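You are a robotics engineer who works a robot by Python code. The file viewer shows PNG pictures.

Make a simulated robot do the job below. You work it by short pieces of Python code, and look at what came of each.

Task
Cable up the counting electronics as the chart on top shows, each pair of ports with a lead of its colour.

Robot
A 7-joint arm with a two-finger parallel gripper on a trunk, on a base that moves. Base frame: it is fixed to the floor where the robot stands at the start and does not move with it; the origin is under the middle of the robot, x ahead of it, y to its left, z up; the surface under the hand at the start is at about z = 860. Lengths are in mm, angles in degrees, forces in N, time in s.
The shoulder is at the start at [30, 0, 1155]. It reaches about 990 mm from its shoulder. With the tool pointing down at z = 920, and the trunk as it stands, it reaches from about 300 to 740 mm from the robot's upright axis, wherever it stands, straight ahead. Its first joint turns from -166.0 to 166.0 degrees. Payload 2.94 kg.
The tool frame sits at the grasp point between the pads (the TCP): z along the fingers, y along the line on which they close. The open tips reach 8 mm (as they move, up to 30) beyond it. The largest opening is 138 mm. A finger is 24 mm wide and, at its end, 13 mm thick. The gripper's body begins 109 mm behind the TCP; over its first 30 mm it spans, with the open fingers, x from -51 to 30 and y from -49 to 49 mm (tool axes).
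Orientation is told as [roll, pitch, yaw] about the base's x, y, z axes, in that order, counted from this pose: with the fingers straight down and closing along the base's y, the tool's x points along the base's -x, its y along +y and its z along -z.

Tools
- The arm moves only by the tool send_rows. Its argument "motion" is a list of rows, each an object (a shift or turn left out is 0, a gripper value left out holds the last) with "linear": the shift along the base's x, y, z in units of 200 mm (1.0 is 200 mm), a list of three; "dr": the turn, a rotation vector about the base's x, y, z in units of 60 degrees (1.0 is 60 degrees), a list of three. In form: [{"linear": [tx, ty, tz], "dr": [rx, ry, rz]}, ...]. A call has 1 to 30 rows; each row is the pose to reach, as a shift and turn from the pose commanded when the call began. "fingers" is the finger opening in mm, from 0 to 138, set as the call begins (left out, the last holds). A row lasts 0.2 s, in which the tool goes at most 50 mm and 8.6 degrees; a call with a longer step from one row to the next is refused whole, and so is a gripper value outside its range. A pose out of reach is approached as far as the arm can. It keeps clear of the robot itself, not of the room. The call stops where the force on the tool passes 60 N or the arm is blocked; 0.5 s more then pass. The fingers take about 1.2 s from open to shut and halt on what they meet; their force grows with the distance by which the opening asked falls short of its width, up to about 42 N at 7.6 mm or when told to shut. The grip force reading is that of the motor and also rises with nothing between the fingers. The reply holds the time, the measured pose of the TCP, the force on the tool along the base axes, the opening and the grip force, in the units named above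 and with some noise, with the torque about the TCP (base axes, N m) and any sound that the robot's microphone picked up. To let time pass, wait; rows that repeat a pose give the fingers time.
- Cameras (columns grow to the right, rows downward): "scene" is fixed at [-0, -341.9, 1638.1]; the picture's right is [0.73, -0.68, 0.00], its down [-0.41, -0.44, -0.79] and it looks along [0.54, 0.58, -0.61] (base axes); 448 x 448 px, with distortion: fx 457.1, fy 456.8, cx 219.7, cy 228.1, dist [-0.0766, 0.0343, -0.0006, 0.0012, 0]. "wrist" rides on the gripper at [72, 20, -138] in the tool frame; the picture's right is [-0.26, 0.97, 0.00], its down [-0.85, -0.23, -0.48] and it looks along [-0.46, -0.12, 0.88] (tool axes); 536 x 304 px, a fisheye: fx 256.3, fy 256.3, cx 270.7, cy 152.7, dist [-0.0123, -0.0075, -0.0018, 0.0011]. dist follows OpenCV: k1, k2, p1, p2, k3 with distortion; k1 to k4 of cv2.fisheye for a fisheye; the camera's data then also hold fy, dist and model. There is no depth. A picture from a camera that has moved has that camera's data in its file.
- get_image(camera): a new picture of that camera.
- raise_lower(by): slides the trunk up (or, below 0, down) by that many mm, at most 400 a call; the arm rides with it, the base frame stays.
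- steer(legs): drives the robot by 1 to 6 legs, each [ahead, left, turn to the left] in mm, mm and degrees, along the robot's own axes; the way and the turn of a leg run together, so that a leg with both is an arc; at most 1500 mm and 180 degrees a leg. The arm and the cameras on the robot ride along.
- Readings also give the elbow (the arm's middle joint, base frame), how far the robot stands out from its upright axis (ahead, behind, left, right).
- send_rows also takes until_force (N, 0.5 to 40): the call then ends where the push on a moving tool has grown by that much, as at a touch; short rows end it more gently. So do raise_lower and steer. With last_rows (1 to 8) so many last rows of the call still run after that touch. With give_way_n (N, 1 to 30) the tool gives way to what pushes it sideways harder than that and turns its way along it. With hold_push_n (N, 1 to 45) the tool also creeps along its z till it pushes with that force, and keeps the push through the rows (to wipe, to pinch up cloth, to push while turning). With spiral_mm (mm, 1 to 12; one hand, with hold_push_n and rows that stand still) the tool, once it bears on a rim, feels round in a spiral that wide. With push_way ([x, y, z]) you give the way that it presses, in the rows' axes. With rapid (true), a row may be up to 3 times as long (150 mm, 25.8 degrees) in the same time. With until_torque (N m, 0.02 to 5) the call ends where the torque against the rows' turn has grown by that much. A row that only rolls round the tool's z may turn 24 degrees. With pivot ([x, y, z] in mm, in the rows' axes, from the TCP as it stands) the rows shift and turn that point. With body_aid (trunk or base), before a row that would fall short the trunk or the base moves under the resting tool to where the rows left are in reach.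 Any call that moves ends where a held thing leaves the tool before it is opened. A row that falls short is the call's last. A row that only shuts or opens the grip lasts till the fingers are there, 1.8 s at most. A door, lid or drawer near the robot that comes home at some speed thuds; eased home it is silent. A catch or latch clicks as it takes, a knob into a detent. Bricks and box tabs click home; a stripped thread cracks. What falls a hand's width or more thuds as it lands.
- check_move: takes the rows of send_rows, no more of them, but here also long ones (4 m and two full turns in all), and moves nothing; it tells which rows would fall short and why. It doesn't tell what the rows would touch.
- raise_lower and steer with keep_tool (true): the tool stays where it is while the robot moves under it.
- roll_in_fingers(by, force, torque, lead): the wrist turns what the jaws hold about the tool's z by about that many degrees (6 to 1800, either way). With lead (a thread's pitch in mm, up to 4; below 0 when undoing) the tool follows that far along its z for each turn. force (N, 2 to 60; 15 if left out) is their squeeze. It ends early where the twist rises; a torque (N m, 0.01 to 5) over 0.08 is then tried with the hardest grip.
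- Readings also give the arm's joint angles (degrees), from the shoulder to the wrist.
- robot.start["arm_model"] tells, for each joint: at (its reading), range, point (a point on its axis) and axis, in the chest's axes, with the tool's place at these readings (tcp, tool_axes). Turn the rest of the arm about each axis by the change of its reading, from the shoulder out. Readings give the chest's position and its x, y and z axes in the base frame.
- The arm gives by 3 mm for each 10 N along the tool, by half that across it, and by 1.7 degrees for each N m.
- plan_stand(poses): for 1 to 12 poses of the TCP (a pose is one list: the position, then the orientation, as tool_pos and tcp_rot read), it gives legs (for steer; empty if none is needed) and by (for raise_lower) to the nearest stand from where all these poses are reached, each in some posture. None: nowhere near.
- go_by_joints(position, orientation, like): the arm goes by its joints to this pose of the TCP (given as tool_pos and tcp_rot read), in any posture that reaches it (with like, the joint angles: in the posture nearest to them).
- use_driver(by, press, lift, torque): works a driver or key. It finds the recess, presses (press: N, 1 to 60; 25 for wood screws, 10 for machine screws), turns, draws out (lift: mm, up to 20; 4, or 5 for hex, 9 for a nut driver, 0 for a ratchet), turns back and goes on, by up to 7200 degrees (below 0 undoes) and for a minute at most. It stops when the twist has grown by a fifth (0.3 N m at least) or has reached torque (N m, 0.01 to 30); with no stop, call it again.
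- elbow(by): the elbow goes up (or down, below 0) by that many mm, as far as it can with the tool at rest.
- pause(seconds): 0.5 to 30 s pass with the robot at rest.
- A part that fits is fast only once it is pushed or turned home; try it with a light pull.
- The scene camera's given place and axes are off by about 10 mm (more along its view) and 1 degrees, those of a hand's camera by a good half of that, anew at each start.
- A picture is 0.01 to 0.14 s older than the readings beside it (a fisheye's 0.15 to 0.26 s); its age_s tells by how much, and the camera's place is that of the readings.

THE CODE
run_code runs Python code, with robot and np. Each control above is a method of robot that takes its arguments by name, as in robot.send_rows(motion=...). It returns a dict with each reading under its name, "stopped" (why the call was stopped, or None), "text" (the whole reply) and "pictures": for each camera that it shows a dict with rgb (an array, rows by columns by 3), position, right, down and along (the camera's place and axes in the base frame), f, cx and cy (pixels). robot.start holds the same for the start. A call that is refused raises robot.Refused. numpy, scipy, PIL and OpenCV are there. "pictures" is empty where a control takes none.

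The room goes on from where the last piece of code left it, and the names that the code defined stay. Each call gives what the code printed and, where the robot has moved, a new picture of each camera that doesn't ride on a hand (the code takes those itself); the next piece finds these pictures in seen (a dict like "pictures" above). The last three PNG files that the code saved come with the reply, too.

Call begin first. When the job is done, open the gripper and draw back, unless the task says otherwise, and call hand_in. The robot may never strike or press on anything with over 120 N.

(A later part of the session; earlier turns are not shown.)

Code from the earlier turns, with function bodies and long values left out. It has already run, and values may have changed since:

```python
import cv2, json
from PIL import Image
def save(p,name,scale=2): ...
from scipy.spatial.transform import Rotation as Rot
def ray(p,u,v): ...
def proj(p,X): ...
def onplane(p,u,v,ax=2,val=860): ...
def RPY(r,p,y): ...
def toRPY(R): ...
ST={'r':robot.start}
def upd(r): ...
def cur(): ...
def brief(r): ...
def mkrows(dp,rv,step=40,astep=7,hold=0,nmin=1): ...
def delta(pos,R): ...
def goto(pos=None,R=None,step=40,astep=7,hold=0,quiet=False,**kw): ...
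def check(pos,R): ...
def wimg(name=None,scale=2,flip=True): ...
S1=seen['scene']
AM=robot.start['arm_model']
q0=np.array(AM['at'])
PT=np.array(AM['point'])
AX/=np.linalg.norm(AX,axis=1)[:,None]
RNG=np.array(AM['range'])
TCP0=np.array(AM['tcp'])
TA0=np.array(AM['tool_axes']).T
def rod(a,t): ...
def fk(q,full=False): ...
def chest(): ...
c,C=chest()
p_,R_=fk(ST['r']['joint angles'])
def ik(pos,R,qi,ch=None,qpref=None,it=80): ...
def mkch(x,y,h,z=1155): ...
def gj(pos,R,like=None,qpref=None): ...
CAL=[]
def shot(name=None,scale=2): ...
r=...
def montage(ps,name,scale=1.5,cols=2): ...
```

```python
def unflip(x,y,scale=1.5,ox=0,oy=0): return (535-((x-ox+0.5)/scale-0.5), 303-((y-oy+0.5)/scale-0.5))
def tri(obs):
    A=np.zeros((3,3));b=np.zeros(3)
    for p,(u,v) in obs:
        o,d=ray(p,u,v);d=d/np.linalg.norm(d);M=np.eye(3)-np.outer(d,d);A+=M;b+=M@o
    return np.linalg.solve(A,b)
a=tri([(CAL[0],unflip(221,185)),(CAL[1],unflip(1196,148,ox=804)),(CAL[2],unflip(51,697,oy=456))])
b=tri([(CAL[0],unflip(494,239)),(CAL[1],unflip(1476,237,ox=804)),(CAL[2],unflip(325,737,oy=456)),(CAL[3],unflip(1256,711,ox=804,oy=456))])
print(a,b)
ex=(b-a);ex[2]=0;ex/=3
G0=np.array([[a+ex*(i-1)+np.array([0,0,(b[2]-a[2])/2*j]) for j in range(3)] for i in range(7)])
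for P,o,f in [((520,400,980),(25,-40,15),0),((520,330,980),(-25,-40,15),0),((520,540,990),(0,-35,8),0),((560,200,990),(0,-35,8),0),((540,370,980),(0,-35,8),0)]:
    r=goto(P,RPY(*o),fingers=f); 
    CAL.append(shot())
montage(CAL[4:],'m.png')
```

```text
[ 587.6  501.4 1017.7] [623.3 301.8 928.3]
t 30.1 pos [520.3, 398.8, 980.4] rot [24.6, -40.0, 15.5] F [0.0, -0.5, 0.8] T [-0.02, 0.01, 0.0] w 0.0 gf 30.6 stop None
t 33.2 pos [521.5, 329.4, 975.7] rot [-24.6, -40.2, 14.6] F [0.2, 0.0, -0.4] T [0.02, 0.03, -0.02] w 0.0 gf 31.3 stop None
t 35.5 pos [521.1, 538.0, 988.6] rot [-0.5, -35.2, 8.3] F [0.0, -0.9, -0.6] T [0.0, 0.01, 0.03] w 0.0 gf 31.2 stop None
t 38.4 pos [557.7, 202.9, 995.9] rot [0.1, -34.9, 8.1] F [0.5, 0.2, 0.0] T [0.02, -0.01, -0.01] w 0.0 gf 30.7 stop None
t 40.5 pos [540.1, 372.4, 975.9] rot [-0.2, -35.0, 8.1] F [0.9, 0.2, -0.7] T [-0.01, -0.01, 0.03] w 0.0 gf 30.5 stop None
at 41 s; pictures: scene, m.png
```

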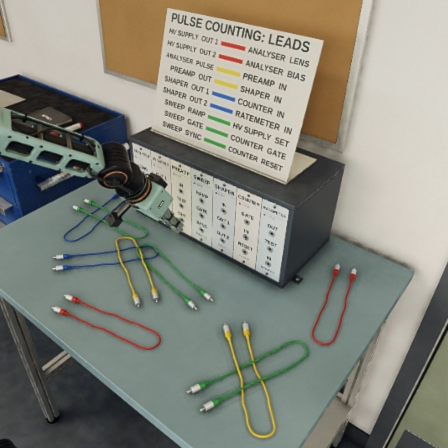

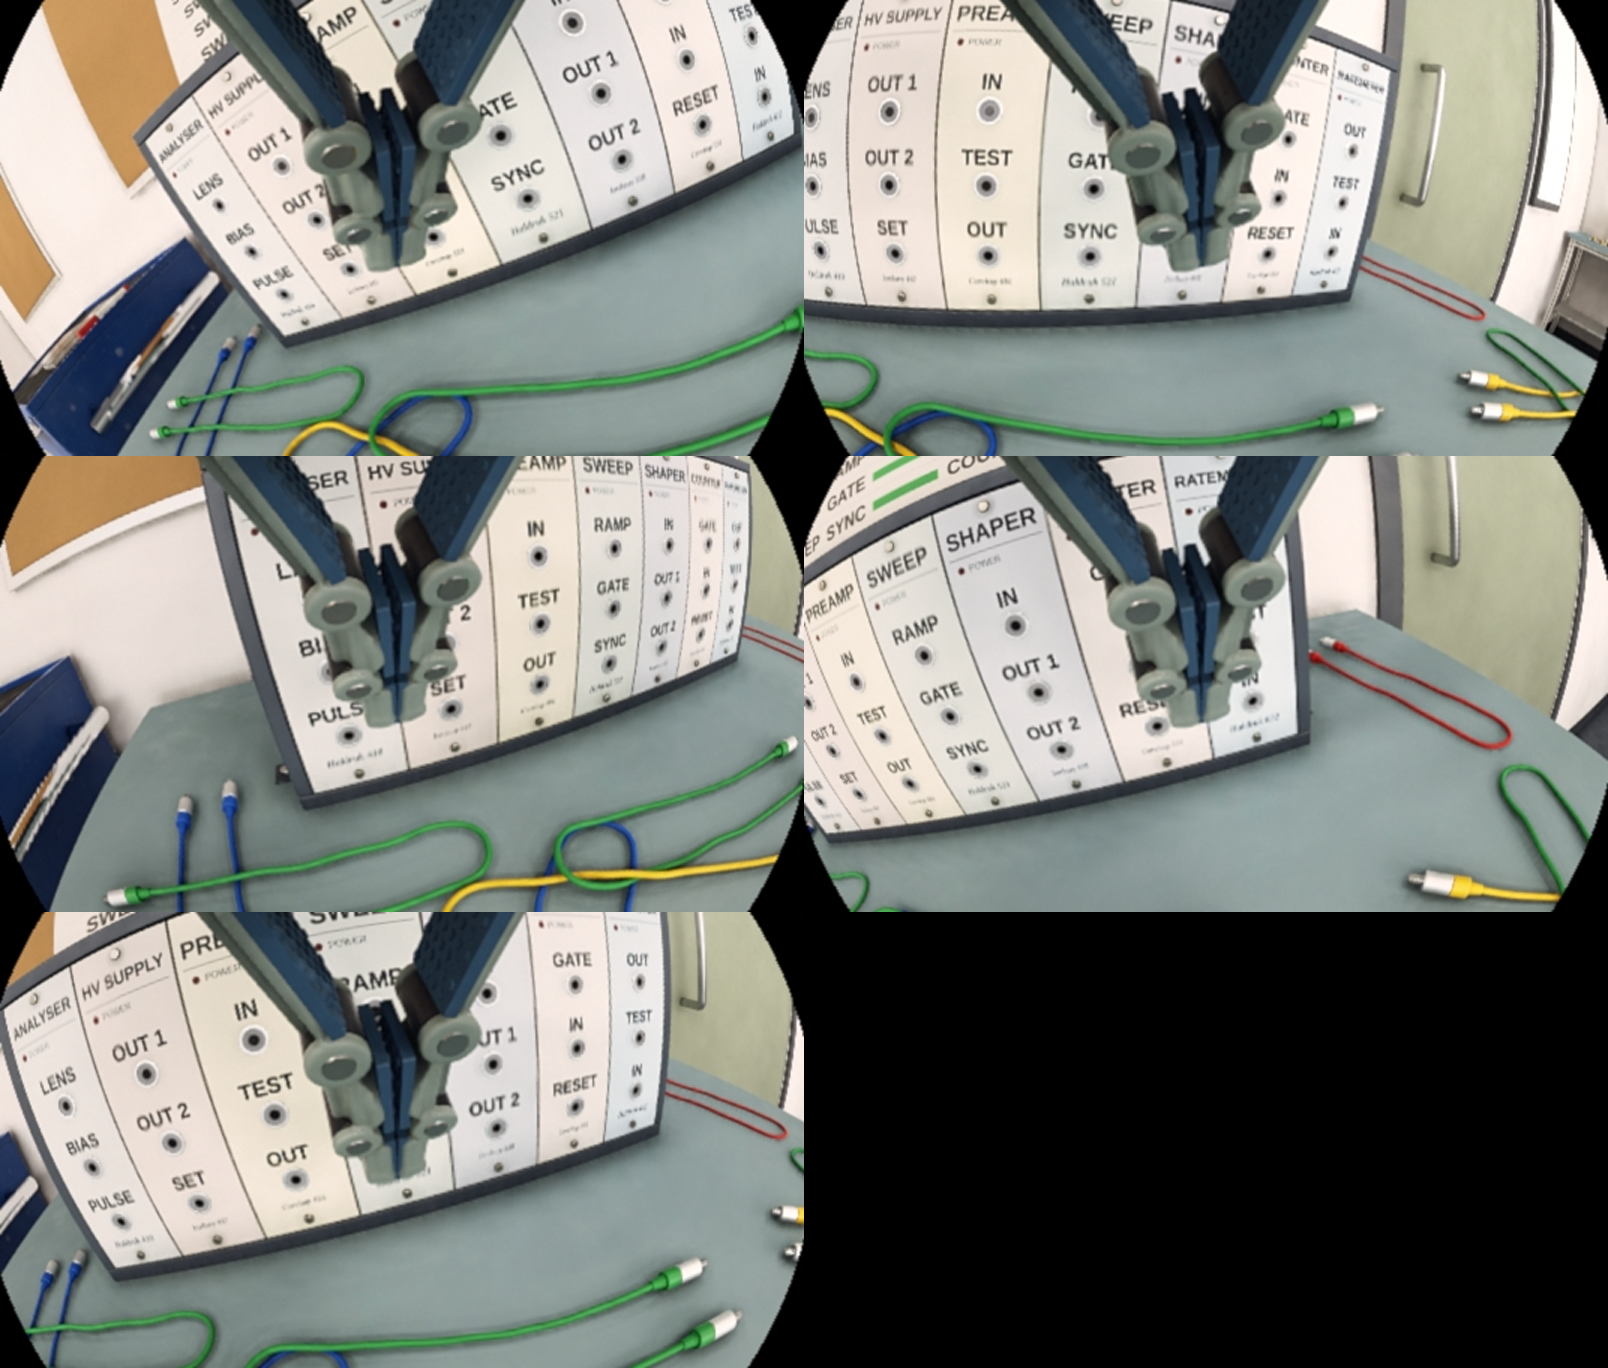

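```python
from scipy.optimize import least_squares
from scipy import ndimage as ndi
def camM(p): return np.stack([p['right'],p['down'],p['along']],1)
for p in CAL[:9]:
    print(p['R'].T@(p['position']-p['tcp']), np.degrees(Rot.from_matrix(p['R'].T@camM(p)).as_rotvec()).round(2).tolist())
def blob(p,uv,rad=5):
    g=p['rgb'].astype(float).mean(2); u,v=int(round(uv[0])),int(round(uv[1]))
    if not(12<u<523 and 10<v<293): return None
    gs=ndi.gaussian_filter(g,1.2)
    w=gs[v-rad:v+rad+1,u-rad:u+rad+1]; j,i=np.unravel_index(w.argmin(),w.shape)
    if i in(0,2*rad) or j in (0,2*rad): return None
    u,v=u-rad+i,v-rad+j
    if not(10<u<525 and 10<v<293): return None
    yy,xx=np.mgrid[-9:10,-9:10]; w=g[v-9:v+10,u-9:u+10]; rr=np.hypot(xx,yy)
    ring=w[(rr>7)&(rr<9)]
    if np.percentile(ring,15)<140 or gs[v,u]>120: return None
    wt=np.clip((gs[v,u]+np.median(ring))/2-10-w,0,None)*(rr<5)
    return np.array([u+(wt*xx).sum()/wt.sum(),v+(wt*yy).sum()/wt.sum()])
CX=np.zeros(6)
def fix(p,cx=None):
    cx=CX if cx is None else cx
    M=camM(p); q=dict(p); q['position']=p['position']+M@cx[:3]
    M=M@Rot.from_rotvec(np.radians(cx[3:])).as_matrix(); q['right'],q['down'],q['along']=M.T
    return q
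def grid(g):
    t=np.radians(g[3]); e=np.array([np.sin(t),-np.cos(t),0])
    return np.array([[g[:3]+e*g[4]*(i-3)-np.array([0,0,g[5]*(j-1)]) for j in range(3)] for i in range(7)])
g=np.r_[G0[3,1],10,67.6,44.7]
for it in range(3):
    OBS=[]
    for k,p in enumerate(CAL):
        G=grid(g); pf=fix(p)
        for i in range(7):
            for j in range(3):
                b=blob(p,proj(pf,G[i,j])[0],6 if it==0 else 4)
                if b is not None: OBS.append((k,i,j,b))
    def res(x):
        G=grid(x[:6]); pf=[fix(p,x[6:12]) for p in CAL]
        return np.r_[np.concatenate([proj(pf[k],G[i,j])[0]-b for k,i,j,b in OBS]),x[6:9]/15,x[9:12]/2]
    s=least_squares(res,np.r_[g,CX],loss='soft_l1',f_scale=0.5); g=s.x[:6]; CX=s.x[6:]
    print(len(OBS),g.round(2).tolist(),CX.round(2).tolist(),np.sqrt(np.mean(s.fun**2)))
E=s.fun[:-6].reshape(-1,2)
for k in range(len(CAL)):
    m=np.array([o[0]==k for o in OBS]); print(k,m.sum(),E[m].mean(0).round(2).tolist(),E[m].std(0).round(2).tolist())
for i in range(7):
    print([ (tri([(fix(CAL[k]),b) for k,ii,jj,b in OBS if (ii,jj)==(i,j)])-grid(g)[i,j]).round(1).tolist() for j in range(3)])
```

```text
[  71.5   17.2 -140.1] [-19.78, -26.07, 102.73]
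[  72.2   19.7 -138.9] [-19.89, -26.03, 102.73]
[  70.8   19.5 -138.2] [-19.96, -25.95, 102.83]
[  71.2   17.7 -139.1] [-19.97, -26.14, 102.7]
[  72.9   18.9 -139.8] [-19.86, -26.02, 102.74]
[  69.9   18.8 -141.1] [-19.86, -26.05, 102.84]
[  72.    18.7 -140.1] [-19.87, -25.92, 102.73]
[  73.5   18.8 -137.5] [-19.98, -26.15, 102.79]
[  72.1   17.7 -140.1] [-20.01, -25.96, 102.81]
117 [623.66, 371.4, 959.05, 9.36, 68.12, 45.16] [-1.36, -7.83, 16.19, 0.08, 0.23, 0.1] 0.34891828548914144
137 [623.51, 370.32, 958.41, 9.35, 68.12, 45.11] [-2.43, -9.09, 16.47, -0.07, 0.23, 0.11] 0.4146199867395251
137 [623.51, 370.32, 958.41, 9.35, 68.12, 45.11] [-2.43, -9.09, 16.47, -0.07, 0.23, 0.11] 0.41461998320821547
0 14 [0.25, 0.29] [0.12, 0.15]
1 20 [-0.22, 0.09] [0.18, 0.13]
2 17 [0.0, 0.01] [0.42, 0.26]
3 16 [0.1, -0.29] [0.13, 0.07]
4 15 [0.17, -0.32] [0.21, 0.21]
5 14 [0.12, -1.07] [0.12, 0.31]
6 11 [-0.14, 0.51] [0.09, 0.07]
7 13 [-0.11, 0.64] [0.23, 0.08]
8 17 [-0.24, -0.04] [0.48, 0.14]
[[-0.9, -0.6, 0.4], [0.2, 0.1, 0.0], [0.1, 0.1, -0.1]]
[[0.5, 0.3, 0.1], [-0.5, -0.3, 0.2], [-0.0, -0.1, 0.1]]
[[-0.3, 0.0, 0.0], [-0.2, 0.0, 0.1], [0.1, -0.0, -0.0]]
[[0.2, 0.0, -0.3], [0.1, 0.0, -0.0], [0.2, -0.1, -0.0]]
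[[0.1, -0.0, -0.2], [0.2, -0.1, -0.2], [0.3, -0.1, -0.2]]
[[-0.3, 0.4, 0.2], [-0.5, 0.3, 0.4], [-0.1, 0.0, 0.2]]
[[-1.6, 1.3, 0.4], [-1.4, 1.0, 0.6], [-0.7, 0.3, 0.4]]
at 41 s; pictures: none, as the robot has not moved
```

```python
np.set_printoptions(precision=2,suppress=True)
A=[];B=[];Q=[];CH=[]
for i in range(8):
    r=upd(robot.pause(seconds=0.5)); A.append(r['tool_pos']+r['tcp_rot']);Q.append(r['joint angles']);CH.append(r['chest position'])
    r2=robot.get_image(camera='wrist'); B.append(r2['pictures']['wrist']['position'])
print(r2.keys()); print(r['text'])
print(np.array(A));print(np.array(B));print(np.array(Q));print(np.array(CH))
```

```text
dict_keys(['stopped', 'text', 'taken', 'pictures'])
t: 45.1
tool_pos: [540.2, 372.2, 976.0]
tcp_rot: [-0.1, -34.9, 8.2]
wrist_force: [-0.7, 1.0, -0.9]
mean force: [-0.04, -0.01, -0.21]
torque: [0.02, -0.01, 0.0]
gripper_width: 0.0
grasp_force: 30.6
joint angles: [-30.8, 32.7, -40.7, 99.4, 49.9, 26.0, -38.7]
elbow: [79.8, 393.5, 1363.4]
trunk travel left (down, up): [-295.0, 159.0]
robot x, y, heading: [-132.2, 270.8, 8.0]
stands out: [707.0, 283.0, 283.0, 283.0]
chest position: [-133.0, 272.1, 1073.7]
chest axes: [[0.9898, 0.1423, 0.0], [-0.1423, 0.9898, 0.0], [0.0, 0.0, 1.0]]
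[[540.2 372.3 976.   -0.1 -34.9   8.2]
 [540.2 372.2 976.   -0.1 -34.9   8.2]
 [540.2 372.2 976.   -0.1 -34.9   8.2]
 [540.2 372.3 976.   -0.1 -34.9   8.2]
 [540.2 372.3 976.   -0.1 -34.9   8.2]
 [540.2 372.2 976.   -0.1 -34.9   8.2]
 [540.2 372.2 976.   -0.1 -34.9   8.2]
 [540.2 372.2 976.   -0.1 -34.9   8.2]]
[[ 399.7  370.3 1049.6]
 [ 399.7  370.3 1049.6]
 [ 399.7  370.3 1049.6]
 [ 399.7  370.3 1049.6]
 [ 399.7  370.3 1049.6]
 [ 399.7  370.3 1049.6]
 [ 399.7  370.3 1049.6]
 [ 399.7  370.3 1049.6]]
[[-30.8  32.7 -40.7  99.4  49.9  26.  -38.7]
 [-30.8  32.7 -40.7  99.4  49.9  26.  -38.7]
 [-30.8  32.7 -40.7  99.4  49.9  26.  -38.7]
 [-30.8  32.7 -40.7  99.4  49.9  26.  -38.7]
 [-30.8  32.7 -40.7  99.4  49.9  26.  -38.7]
 [-30.8  32.7 -40.7  99.4  49.9  26.  -38.7]
 [-30.8  32.7 -40.7  99.4  49.9  26.  -38.7]
 [-30.8  32.7 -40.7  99.4  49.9  26.  -38.7]]
[[-133.   272.1 1073.7]
 [-133.   272.1 1073.7]
 [-133.   272.1 1073.7]
 [-133.   272.1 1073.7]
 [-133.   272.1 1073.7]
 [-133.   272.1 1073.7]
 [-133.   272.1 1073.7]
 [-133.   272.1 1073.7]]
at 45 s; pictures: scene
```

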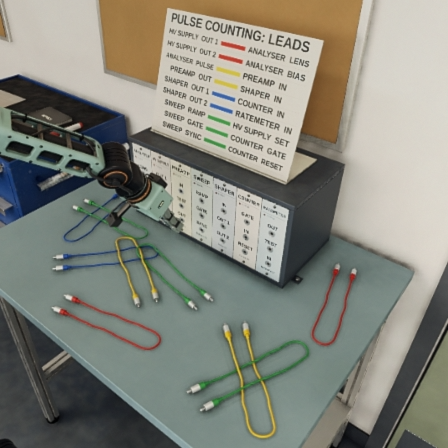

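```python
CT=np.mean([p['R'].T@(p['position']-p['tcp']) for p in CAL],0)
CR=Rot.from_matrix([p['R'].T@camM(p) for p in CAL]).mean().as_matrix()
print(CT,CR)
def fromtcp(p,usepos=True,userot=False):
    q=dict(p)
    if usepos: q['position']=p['tcp']+camM(p)@CR.T@CT
    if userot: q['right'],q['down'],q['along']=(p['R']@CR).T
    return q
for nm,L in [('cam',CAL),('tcp',[fromtcp(p) for p in CAL]),('tcprot',[fromtcp(p,True,True) for p in CAL])]:
    def res(x):
        G=grid(x[:6]); pf=[fix(p,x[6:12]) for p in L]
        D=x[12:].reshape(-1,3)
        for p,d in zip(pf,D): p['position']=p['position']+d
        return np.r_[np.concatenate([proj(pf[k],G[i,j])[0]-b for k,i,j,b in OBS])/0.15,x[6:9]/8,x[9:12]/0.7,x[12:]/0.8]
    s=least_squares(res,np.r_[g,CX,np.zeros(3*len(L))])
    print(nm,s.cost,s.x[:6],s.x[6:12],np.sqrt(np.diag(np.linalg.inv(s.jac.T@s.jac)))[:12]); print(s.x[12:].reshape(-1,3).T)
```

```text
[  71.76   18.55 -139.44] [[-0.26 -0.85 -0.46]
 [ 0.96 -0.23 -0.12]
 [-0.   -0.48  0.88]]
cam 44.146834589325834 [623.58 369.42 959.45   9.21  68.06  45.03] [-2.57 -8.63 16.2  -0.22  0.11  0.18] [1.89 1.19 1.93 0.09 0.19 0.12 1.21 2.25 1.27 0.03 0.08 0.04]
[[ 0.12 -0.16 -1.41 -0.61  0.38 -0.31  0.42  0.56  1.02]
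 [ 0.34 -0.35 -0.27  0.31  0.68 -0.37 -0.29  0.18 -0.22]
 [ 0.31  0.28  0.42 -0.12 -0.05 -1.27  0.58  0.28 -0.44]]
tcp 46.45615168351093 [626.56 369.21 961.53   9.1   68.2   45.12] [-1.95 -5.64 17.51 -0.24  0.02  0.23] [1.89 1.19 1.93 0.09 0.19 0.12 1.21 2.25 1.27 0.03 0.08 0.04]
[[ 0.4  -0.29 -0.08  0.03 -0.77  0.12  0.02  0.06  0.51]
 [-1.34  0.34  1.07 -0.05  0.33  0.18  0.38 -0.06 -0.85]
 [ 0.55 -0.47 -0.04  0.63 -0.34  0.59  0.94 -1.89  0.03]]
tcprot 45.45732741318377 [625.74 369.09 961.33   9.02  68.12  45.1 ] [-1.78 -5.56 17.16 -0.13 -0.06  0.26] [1.88 1.19 1.92 0.08 0.19 0.12 1.2  2.24 1.26 0.03 0.08 0.04]
[[ 0.32 -0.21 -0.39  0.47 -0.84 -0.16  0.18  0.22  0.42]
 [-1.73  0.38  1.5  -0.36  0.39 -0.15  0.45 -0.05 -0.43]
 [ 0.4  -0.47 -0.    0.94 -0.43  0.59  0.57 -1.64  0.04]]
at 45 s; pictures: none, as the robot has not moved
```

```python
def toolcam(cx):
    p=dict(CAL[0]); p['position']=CT.copy(); p['right'],p['down'],p['along']=CR.T
    return fix(p,cx)
def crop(p,c,half=(40,40),scale=8,marks=[],flip=True):
    u0,v0=c[0]-half[0],c[1]-half[1]
    M=np.array([[scale,0,-u0*scale],[0,scale,-v0*scale]],float)
    W,H=int(2*half[0]*scale),int(2*half[1]*scale)
    if flip: M=np.array([[-scale,0,(c[0]+half[0])*scale],[0,-scale,(c[1]+half[1])*scale]],float)
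    im=cv2.warpAffine(p['rgb'],M,(W,H),flags=cv2.INTER_CUBIC)
    for pts,col in marks:
        for q in np.atleast_2d(pts):
            x,y=M@np.r_[q,1]; cv2.circle(im,(int(round(x)),int(round(y))),3,col,-1)
    return im
cxa=np.array([-1.9,-5.6,17.2,-0.2,0,0.23])
pts=[[sx*12,sy*69,8] for sx in(-1,1) for sy in (-1,1)]
im=crop(CAL[0],(280,140),(160,70),5,[(proj(toolcam(np.zeros(6)),pts),(255,0,0)),(proj(toolcam(cxa),pts),(0,255,0))])
Image.fromarray(im).save('a.png')
pts=[[12,0,z] for z in range(-40,31,10)]
im=crop(CAL[8],(270,170),(60,70),6,[(proj(toolcam(np.zeros(6)),pts),(255,0,0)),(proj(toolcam(cxa),pts),(0,255,0))])
Image.fromarray(im).save('b.png')
```

```text
at 45 s; pictures: a.png, b.png
```

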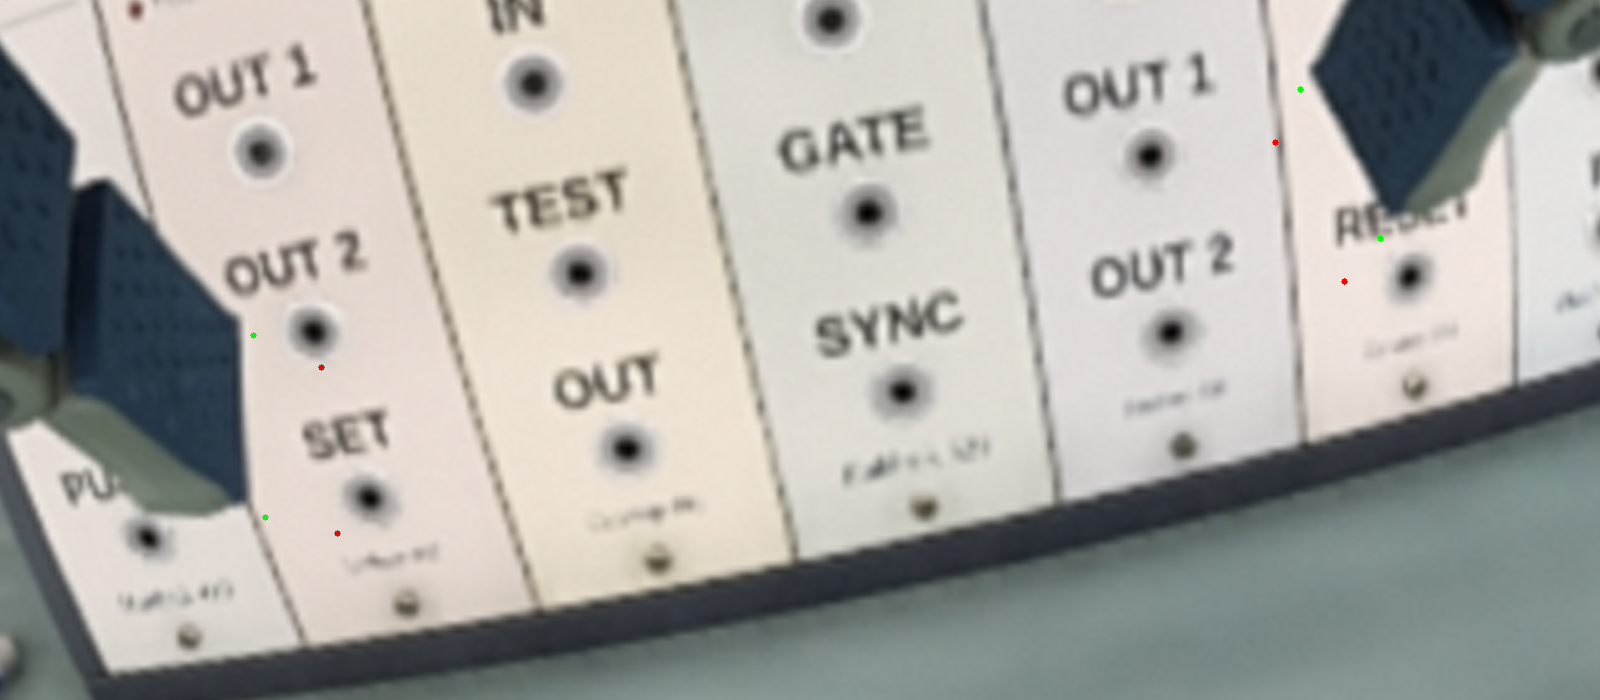

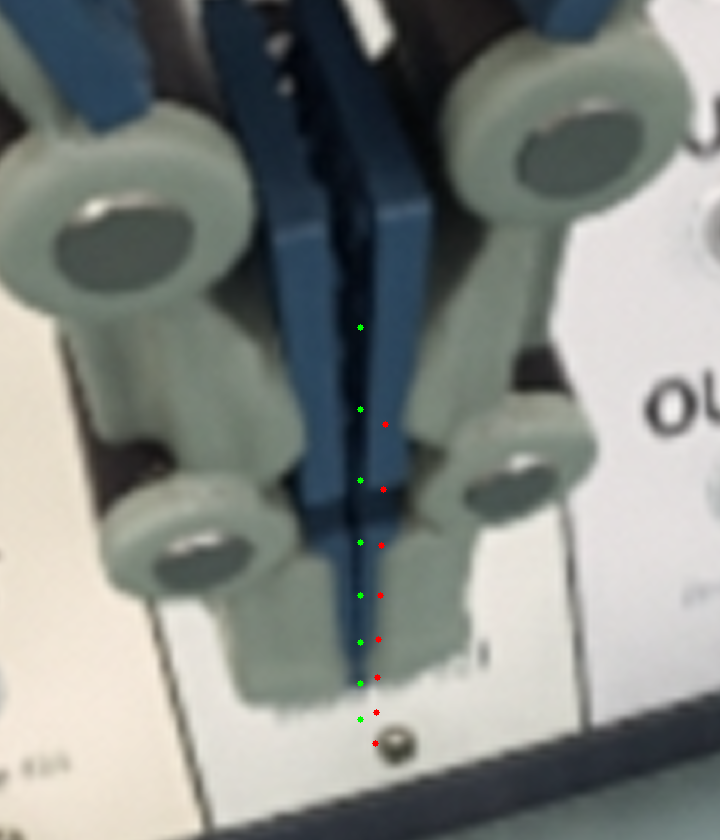

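```python
ST['cmd']=None
def settle(): return upd(robot.pause(seconds=0.5))
def cmd():
    if ST['cmd'] is None:
        settle(); ST['cmd']=cur()
    return ST['cmd']
def delta(pos,R):
    p,Rc=cmd()
    dp=np.zeros(3) if pos is None else np.array(pos,float)-p
    rv=np.zeros(3) if R is None else np.degrees(Rot.from_matrix(R@Rc.T).as_rotvec())
    return dp,rv
def send(rows,**kw):
    p,Rc=cmd(); r=upd(robot.send_rows(motion=rows,**kw)); l=rows[-1]
    ST['cmd']=(p+np.array(l.get('linear',[0,0,0]))*200,Rot.from_rotvec(np.radians(np.array(l.get('dr',[0,0,0]))*60)).as_matrix()@Rc)
    if r['stopped'] or any(k in kw for k in('hold_push_n','give_way_n','pivot','body_aid')) or np.linalg.norm(np.array(r['tool_pos'])-ST['cmd'][0])>12: ST['cmd']=None
    return r
def goto(pos=None,R=None,step=40,astep=7,hold=0,quiet=False,**kw):
    while True:
        dp,rv=delta(pos,R)
        n=max(np.ceil(np.linalg.norm(dp)/step),np.ceil(np.linalg.norm(rv)/astep))
        if n+hold>30:
            f=(28-hold)/n
            r=send(mkrows(dp*f,rv*f,step,astep),**kw)
            if r['stopped']: break
        else:
            r=send(mkrows(dp,rv,step,astep,hold),**kw); break
    if not quiet or r['stopped']: brief(r)
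    return r
def rel(d,**kw): return goto(cmd()[0]+np.array(d,float),None,**kw)
_gj=gj
def gj(*a,**k):
    ST['cmd']=None; return _gj(*a,**k)
Rz=lambda a: Rot.from_euler('z',a,degrees=True).as_matrix()
Ry=lambda a: Rot.from_euler('y',a,degrees=True).as_matrix()
Rx=lambda a: Rot.from_euler('x',a,degrees=True).as_matrix()
N0=len(CAL)
for P,R in [((530,400,1010),RPY(0,-45,50)),((530,330,1010),RPY(0,-45,-25)),((520,370,1020),RPY(0,-70,9)),((520,370,1020),RPY(0,-70,9)@Rz(70)),((520,370,1020),RPY(0,-70,9)@Rz(-70)),((540,370,1040),RPY(0,-15,9))]:
    r=goto(P,R); 
    CAL.append(shot()); print(CAL[-1]['tcp'],ST['r']['joint angles'])
    if r['stopped']: break
montage(CAL[N0:],'m.png',1.2)
```

```text
t 47.4 pos [531.1, 397.3, 1012.1] rot [0.5, -45.2, 49.9] F [-0.3, 0.3, -0.5] T [0.02, 0.0, 0.0] w 0.0 gf 30.6 stop None
[ 531.1  397.2 1011.7] [0.2, 29.6, -14.7, 95.4, 66.4, 46.7, -97.7]
t 50.7 pos [529.8, 325.8, 1012.4] rot [0.1, -45.0, -25.6] F [1.2, 0.9, 0.4] T [0.01, 0.02, 0.02] w 0.0 gf 30.9 stop None
[ 529.8  325.9 1012.3] [-58.9, 50.3, -76.0, 103.1, 50.8, 26.0, 1.9]
t 52.8 pos [520.0, 367.4, 1022.1] rot [0.9, -70.0, 8.2] F [-0.7, -0.2, 0.2] T [-0.02, 0.02, 0.03] w 0.0 gf 31.2 stop None
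[ 520.3  367.3 1021.9] [-6.8, 21.7, -8.3, 127.3, -4.6, -39.0, 6.1]
t 55.9 pos [521.2, 366.5, 1024.0] rot [69.0, -18.2, -74.0] F [0.0, -0.8, -0.3] T [-0.01, 0.0, -0.01] w 0.0 gf 30.8 stop None
[ 521.1  366.6 1023.9] [9.1, 21.9, 9.8, 126.9, 0.5, -38.6, 66.4]
t 60.8 pos [520.6, 366.2, 1023.2] rot [-68.8, -18.9, 91.9] F [-0.4, 0.7, 0.3] T [-0.02, 0.0, 0.02] w 0.0 gf 30.7 stop None
[ 520.7  366.  1023.1] [-23.6, 23.9, -27.2, 127.1, -9.1, -39.6, -53.4]
t 65.0 pos [541.0, 367.0, 1044.1] rot [0.0, -14.9, 8.5] F [0.3, 0.2, 1.4] T [0.01, -0.03, 0.02] w 0.0 gf 31.1 stop None
[ 541.2  367.1 1043.6] [-23.1, 39.7, -41.1, 68.8, 29.7, 65.7, -17.2]
at 66 s; pictures: scene, m.png
```

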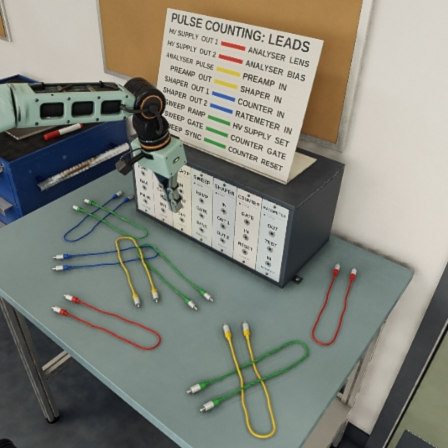

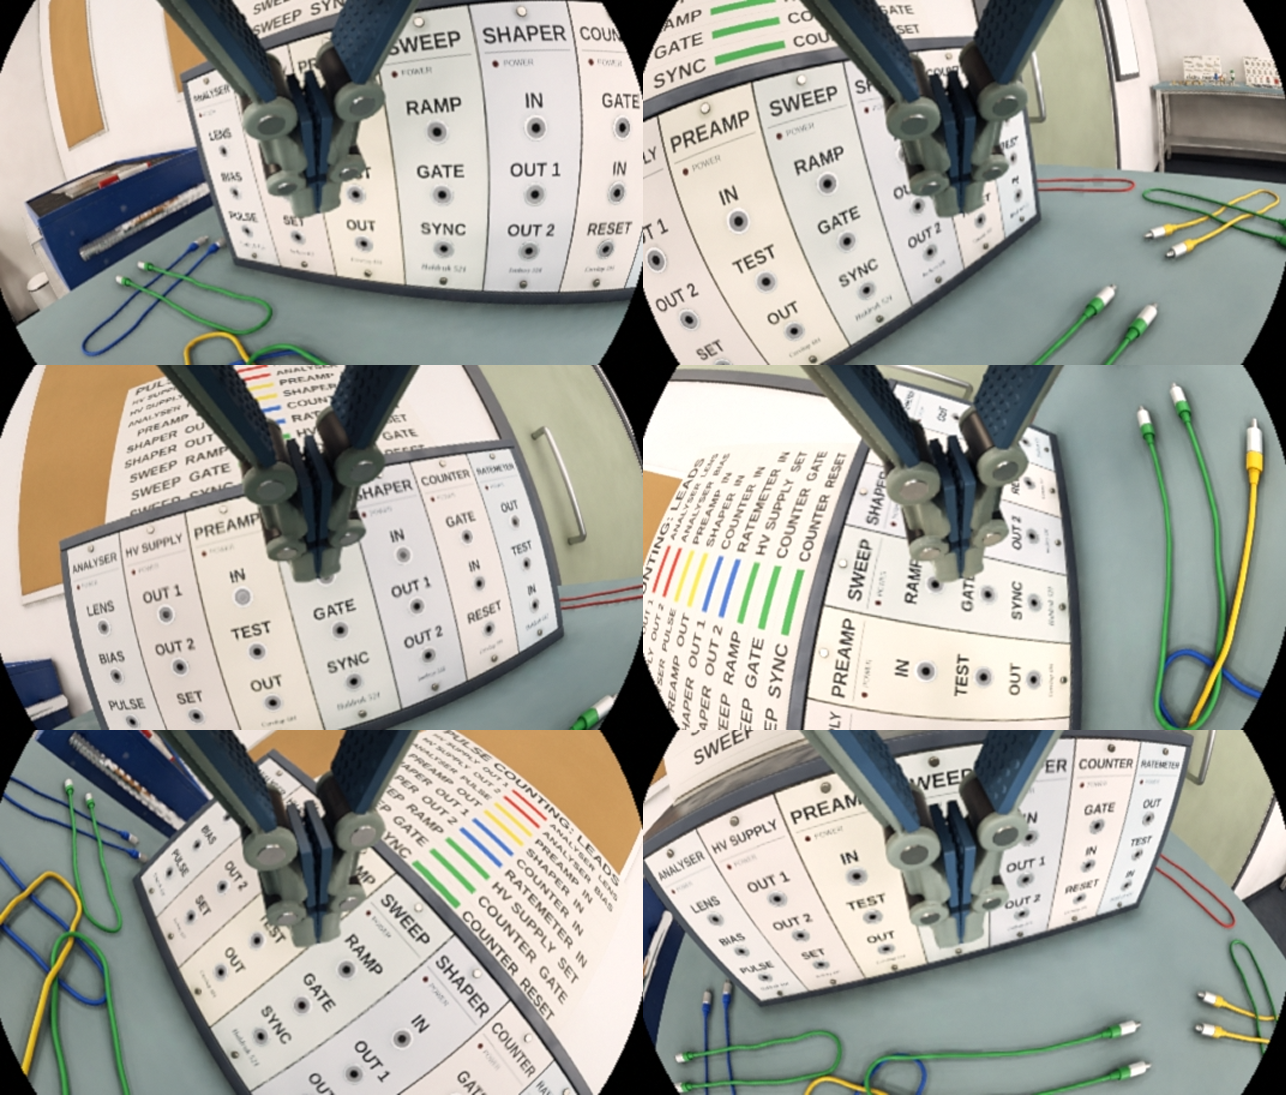

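```python
def avgcam(p):
    q=dict(p); Rm=Rot.from_matrix([camM(p),p['R']@CR]).mean().as_matrix()
    q['position']=(p['position']+p['tcp']+p['R']@CT)/2; q['right'],q['down'],q['along']=Rm.T; return q
CX=cxa.copy(); g=np.array([625.7,369.1,961.3,9.1,68.1,45.1])
OBS=[]
for k,p in enumerate(CAL):
    G=grid(g); pf=fix(fromtcp(p,True,True))
    for i in range(7):
        for j in range(3):
            b=blob(p,proj(pf,G[i,j])[0],5)
            if b is not None: OBS.append((k,i,j,b))
print(len(OBS))
FITS={}
for nm,L in [('cam',CAL),('tcp',[fromtcp(p,True,True) for p in CAL]),('avg',[avgcam(p) for p in CAL])]:
    def res(x):
        G=grid(x[:6]); D=x[12:].reshape(-1,6); pf=[fix(p,x[6:12]+np.r_[0,0,0,d[3:]]) for p,d in zip(L,D)]
        for p,d in zip(pf,D): p['position']=p['position']+d[:3]
        return np.r_[np.concatenate([proj(pf[k],G[i,j])[0]-b for k,i,j,b in OBS])/0.15,x[6:9]/8,x[9:12]/0.7,(D/[.7,.7,.7,.07,.07,.07]).ravel()]
    s=least_squares(res,np.r_[g,CX,np.zeros(6*len(L))],loss='soft_l1',f_scale=3); FITS[nm]=s.x
    print(nm,s.cost,s.x[:6],s.x[6:12],np.sqrt(np.diag(np.linalg.inv(s.jac.T@s.jac)))[:12]); print(s.x[12:].reshape(-1,6).std(0))
```

```text
217
cam 51.533462910796814 [626.33 368.67 961.13   9.23  68.13  45.1 ] [-2.84 -5.4  17.64 -0.12  0.12  0.15] [0.6  0.41 0.53 0.06 0.17 0.11 0.42 0.46 0.59 0.04 0.06 0.03]
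[0.63 0.53 0.5  0.02 0.04 0.04]
tcp 58.13840275530673 [626.69 369.06 960.57   9.14  68.28  45.21] [-2.13 -6.27 17.62 -0.12  0.06  0.18] [0.62 0.42 0.53 0.06 0.17 0.11 0.43 0.47 0.59 0.04 0.06 0.03]
[0.54 0.61 0.61 0.04 0.06 0.04]
avg 44.52774807241687 [626.67 368.89 960.86   9.19  68.23  45.17] [-2.5  -5.79 17.66 -0.12  0.09  0.17] [0.6  0.41 0.52 0.06 0.16 0.11 0.42 0.46 0.58 0.04 0.06 0.03]
[0.44 0.38 0.36 0.03 0.04 0.03]
at 66 s; pictures: none, as the robot has not moved
```

```python
goto((500,300,1000),RPY(0,-10,9))
goto((555,200,915),RPY(0,0,9)) if False else None
goto((400,200,960),RPY(0,0,9))
P0=shot('w.png',3)
```

```text
t 66.7 pos [500.7, 295.3, 1001.1] rot [0.1, -10.1, 8.6] F [0.1, 0.3, -0.2] T [-0.01, 0.01, 0.02] w 0.0 gf 30.8 stop None
t 68.0 pos [400.1, 198.1, 966.1] rot [0.0, -0.1, 8.7] F [0.5, 0.8, 0.6] T [0.02, -0.01, -0.01] w 0.0 gf 30.3 stop None
at 68 s; pictures: scene, w.png
```

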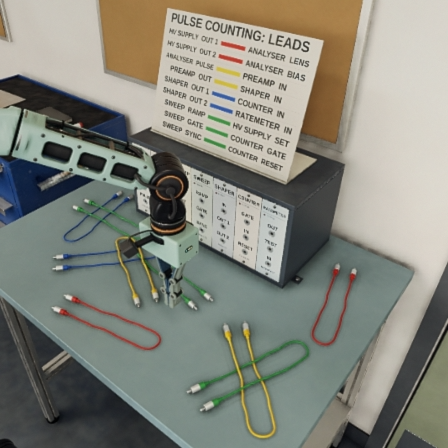

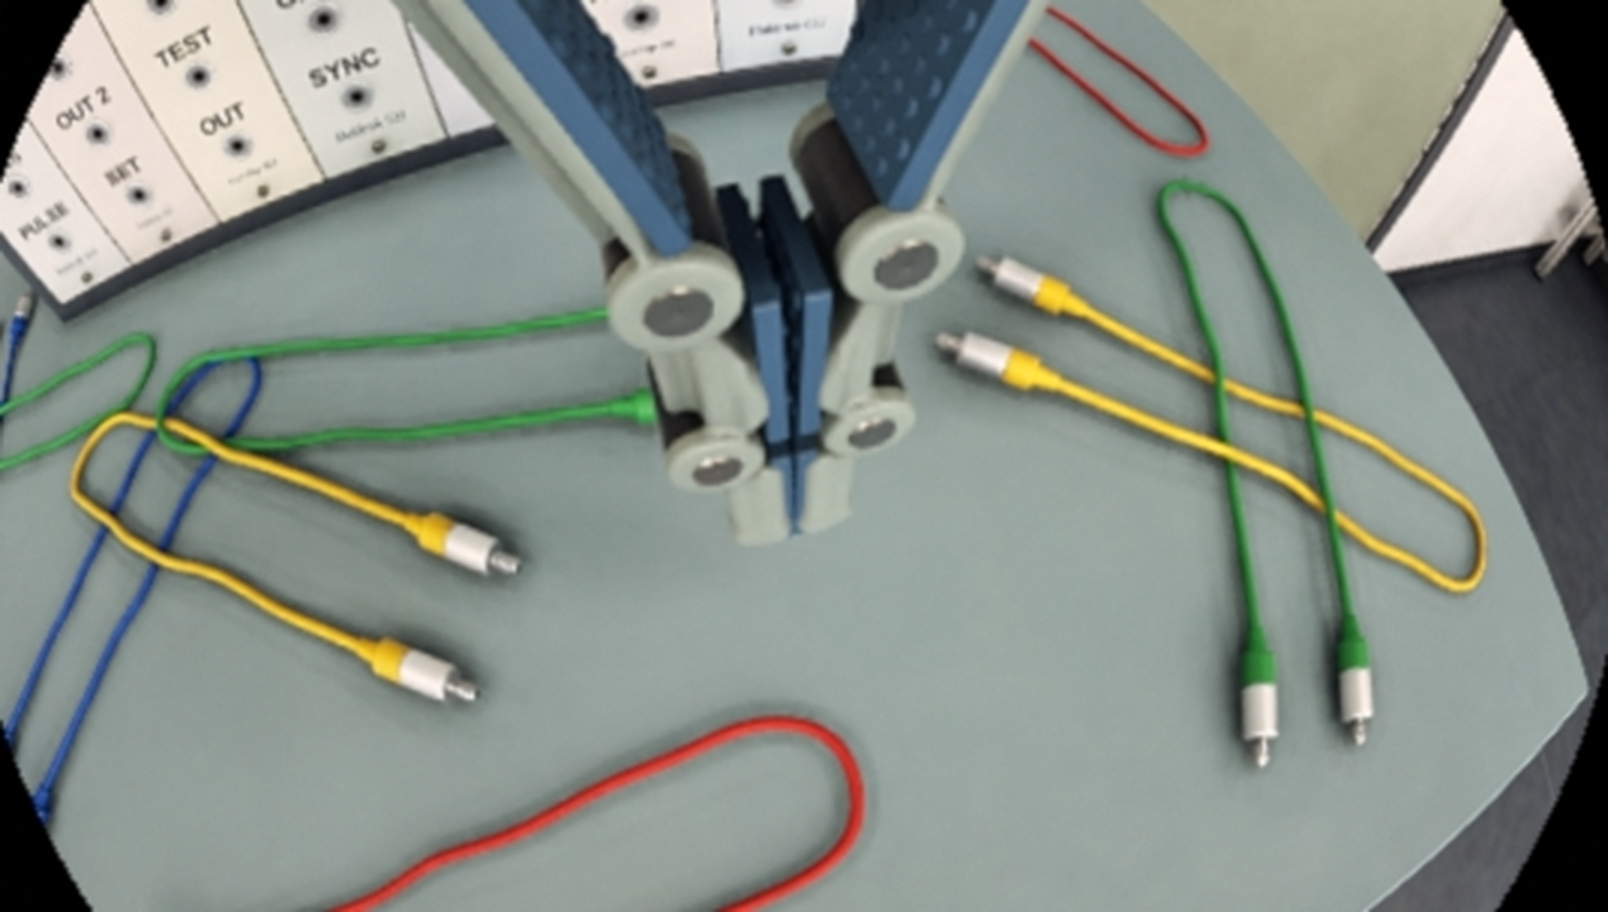

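```python
g=FITS['avg'][:6]; CX=FITS['avg'][6:12]; G=grid(g)
def cam(p): return fix(avgcam(p))
TC=toolcam(CX)
print(cmd()[0],P0['tcp'])
goto((400,200,900),RPY(0,0,9),hold=2)
r=rel((0,0,-30),step=2,until_force=3); print(r['text'])
r=settle(); print(r['text'])
rel((0,0,20))
goto((390,200,900),RPY(0,-35,9),hold=2)
r=rel((0,0,-30),step=2,until_force=3); 
r=settle(); print(r['text'])
rel((0,0,40))
```

```text
[400. 200. 960.] [400.3 198.  966. ]
t 69.4 pos [399.4, 196.0, 904.1] rot [-0.1, 0.0, 8.7] F [-0.6, 0.0, 0.4] T [-0.02, 0.01, 0.0] w 0.0 gf 31.0 stop None
t 72.0 pos [401.2, 197.8, 886.8] rot [-0.1, 0.0, 8.7] F [0.4, 0.6, 0.7] T [-0.01, -0.02, -0.03] w 0.0 gf 30.4 stop stopped in row 11: the force on the tool changed by as much as was asked; the commanded pose now lies on the row's line, as far along as the tool got
t: 72.0
tool_pos: [401.2, 197.8, 886.8]
tcp_rot: [-0.1, 0.0, 8.7]
wrist_force: [0.4, 0.6, 0.7]
torque: [-0.01, -0.02, -0.03]
gripper_width: 0.0
grasp_force: 30.4
joint angles: [-11.7, 38.7, -39.5, 98.0, 29.2, 54.1, -39.8]
elbow: [134.6, 337.2, 1338.3]
joints allow a turn about the tool's z of: [240.0, -200.0]
trunk travel left (down, up): [-295.0, 159.0]
robot x, y, heading: [-132.2, 270.8, 8.0]
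stands out: [571.0, 283.0, 283.0, 283.0]
chest position: [-133.5, 272.6, 1074.2]
chest axes: [[0.9898, 0.1423, 0.0], [-0.1423, 0.9898, 0.0], [0.0, 0.0, 1.0]]
stopped in row 11: the force on the tool changed by as much as was asked; the commanded pose now lies on the row's line, as far along as the tool got
t: 72.5
tool_pos: [401.5, 197.6, 886.9]
tcp_rot: [-0.1, 0.0, 8.7]
wrist_force: [-0.6, -1.0, 0.6]
mean force: [0.1, 0.39, 0.01]
torque: [0.01, 0.01, 0.02]
gripper_width: 0.0
grasp_force: 31.0
joint angles: [-11.6, 38.7, -39.5, 97.9, 29.2, 54.1, -39.8]
elbow: [134.6, 337.2, 1338.3]
trunk travel left (down, up): [-295.0, 159.0]
robot x, y, heading: [-132.2, 270.8, 8.0]
stands out: [571.0, 283.0, 283.0, 283.0]
chest position: [-133.6, 272.7, 1074.2]
chest axes: [[0.9898, 0.1423, 0.0001], [-0.1423, 0.9898, -0.0001], [-0.0001, 0.0, 1.0]]
t 73.8 pos [399.7, 196.1, 907.6] rot [-0.1, 0.0, 8.7] F [0.3, -0.7, -0.3] T [0.01, 0.03, 0.0] w 0.0 gf 30.4 stop None
t 75.6 pos [389.4, 202.6, 899.7] rot [0.0, -34.9, 9.0] F [0.2, -0.7, -0.4] T [0.02, -0.01, 0.0] w 0.0 gf 30.0 stop None
t 77.8 pos [390.6, 201.5, 889.5] rot [0.1, -34.9, 9.0] F [0.6, 0.1, 1.1] T [-0.02, -0.03, 0.0] w 0.0 gf 30.9 stop stopped in row 8: the force on the tool changed by as much as was asked; the commanded pose now lies on the row's line, as far along as the tool got
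t: 78.3
tool_pos: [390.6, 201.5, 889.5]
tcp_rot: [0.1, -34.9, 9.0]
wrist_force: [-0.2, -0.2, 0.2]
mean force: [-0.34, -0.31, 0.27]
torque: [0.02, 0.02, 0.0]
gripper_width: 0.0
grasp_force: 30.6
joint angles: [17.2, 20.1, -8.0, 131.2, 101.9, 17.2, -122.4]
elbow: [47.4, 244.3, 1399.0]
trunk travel left (down, up): [-295.0, 159.0]
robot x, y, heading: [-132.2, 270.8, 8.0]
stands out: [532.0, 283.0, 283.0, 283.0]
chest position: [-133.5, 272.6, 1074.2]
chest axes: [[0.9898, 0.1423, 0.0001], [-0.1423, 0.9898, 0.0], [-0.0001, 0.0, 1.0]]
t 79.7 pos [387.2, 203.1, 929.7] rot [0.1, -34.9, 9.0] F [-1.4, -1.2, 1.0] T [0.0, -0.02, 0.01] w 0.0 gf 30.8 stop None
at 80 s; pictures: scene
```

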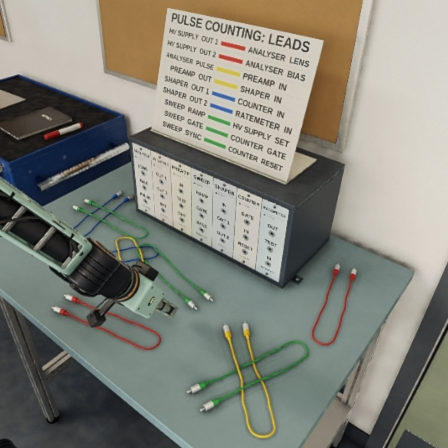

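```python
ZT=864.
rel((0,0,100),quiet=True,fingers=138)
gj((400,200,1030),RPY(0,10,9))
SUR=[]
for P,o in [((440,60,1000),(0,10,0)),((400,300,1000),(0,15,15)),((380,480,1000),(0,15,25)),((450,640,1000),(0,0,45))]:
    r=goto(P,RPY(*o)); SUR.append(shot()); print(r['joint angles'])
montage(SUR,'m.png')
def ortho(pc,x0,x1,y0,y1,z,s=1.5):
    xs=np.arange(x1,x0,-1/s);ys=np.arange(y1,y0,-1/s)
    X,Y=np.meshgrid(xs,ys,indexing='ij'); P=np.stack([X.ravel(),Y.ravel(),np.full(X.size,z)],1)
    uv=projf(pc,P).reshape(*X.shape,2).astype(np.float32)
    return cv2.remap(pc['rgb'],uv[...,0],uv[...,1],cv2.INTER_CUBIC)
def projf(p,X):
    if p['model']=='fisheye': return proj(p,X)
    X=np.atleast_2d(X)-p['position']; z=X@p['along']; x=X@p['right']/z;y=X@p['down']/z; k=p['dist']; r2=x*x+y*y
    f=1+k[0]*r2+k[1]*r2**2
    return np.stack([p['cx']+p['f']*(x*f+2*k[2]*x*y+k[3]*(r2+2*x*x)),p['cy']+p['fy']*(y*f+k[2]*(r2+2*y*y)+2*k[3]*x*y)],1)
def gridlines(im,x0,x1,y0,y1,s,d=50):
    im=im.copy()
    for x in range(int(np.ceil(x0/d)*d),int(x1),d):
        v=int(round((x1-x)*s)); cv2.line(im,(0,v),(12,v),(255,255,255),1); cv2.putText(im,str(x),(14,v+4),0,0.42,(255,255,255),1,cv2.LINE_AA)
        for y in range(int(np.ceil(y0/d)*d),int(y1),d): cv2.drawMarker(im,(int(round((y1-y)*s)),v),(255,0,255),0,5)
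    for y in range(int(np.ceil(y0/d)*d),int(y1),d):
        u=int(round((y1-y)*s)); cv2.putText(im,str(y),(u-12,im.shape[0]-5),0,0.42,(255,255,255),1,cv2.LINE_AA)
    return im
def omap(pc,x0,x1,y0,y1,z=None,s=1.5,d=50): return gridlines(ortho(pc,x0,x1,y0,y1,ZT+5 if z is None else z,s),x0,x1,y0,y1,s,d)
Image.fromarray(omap(S1,100,920,-250,900,s=1.3)).save('o.png')
```

```text
like [ 15.44  30.14   0.1   77.01  -2.85  82.47 -15.56] err 0.0
t 82.8 pos [400.9, 199.1, 1029.4] rot [0.0, 9.9, 8.9] F [0.2, -0.5, -0.3] T [0.02, 0.02, -0.01] w 137.5 gf 0.0 stop None
q [15.0, 30.1, -0.6, 77.3, -2.4, 82.2, -15.7]
t 84.6 pos [439.5, 61.1, 1001.1] rot [0.1, 10.2, 0.1] F [-0.7, 0.6, 0.0] T [0.0, -0.02, 0.02] w 137.5 gf 0.1 stop None
[26.2, 45.2, -4.4, 56.4, -0.5, 88.0, -21.2]
t 86.9 pos [398.9, 299.2, 1003.9] rot [0.0, 15.3, 15.1] F [-0.5, 0.4, -0.1] T [0.04, 0.01, 0.0] w 137.5 gf 0.1 stop None
[4.9, 34.5, 1.5, 75.6, -3.7, 85.1, -9.6]
t 88.8 pos [380.4, 482.4, 1002.6] rot [-0.3, 15.5, 25.1] F [0.0, -0.5, -0.1] T [0.02, -0.01, -0.03] w 137.5 gf 0.1 stop None
[-11.5, 39.2, 6.8, 67.6, -4.4, 88.8, 1.1]
t 90.6 pos [448.7, 640.5, 1001.2] rot [-0.1, 0.4, 45.1] F [0.3, -0.3, 0.1] T [0.0, 0.02, -0.01] w 137.5 gf 0.2 stop None
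[-21.6, 54.4, 10.8, 39.1, -9.0, 87.4, -8.5]
at 91 s; pictures: scene, m.png, o.png
```

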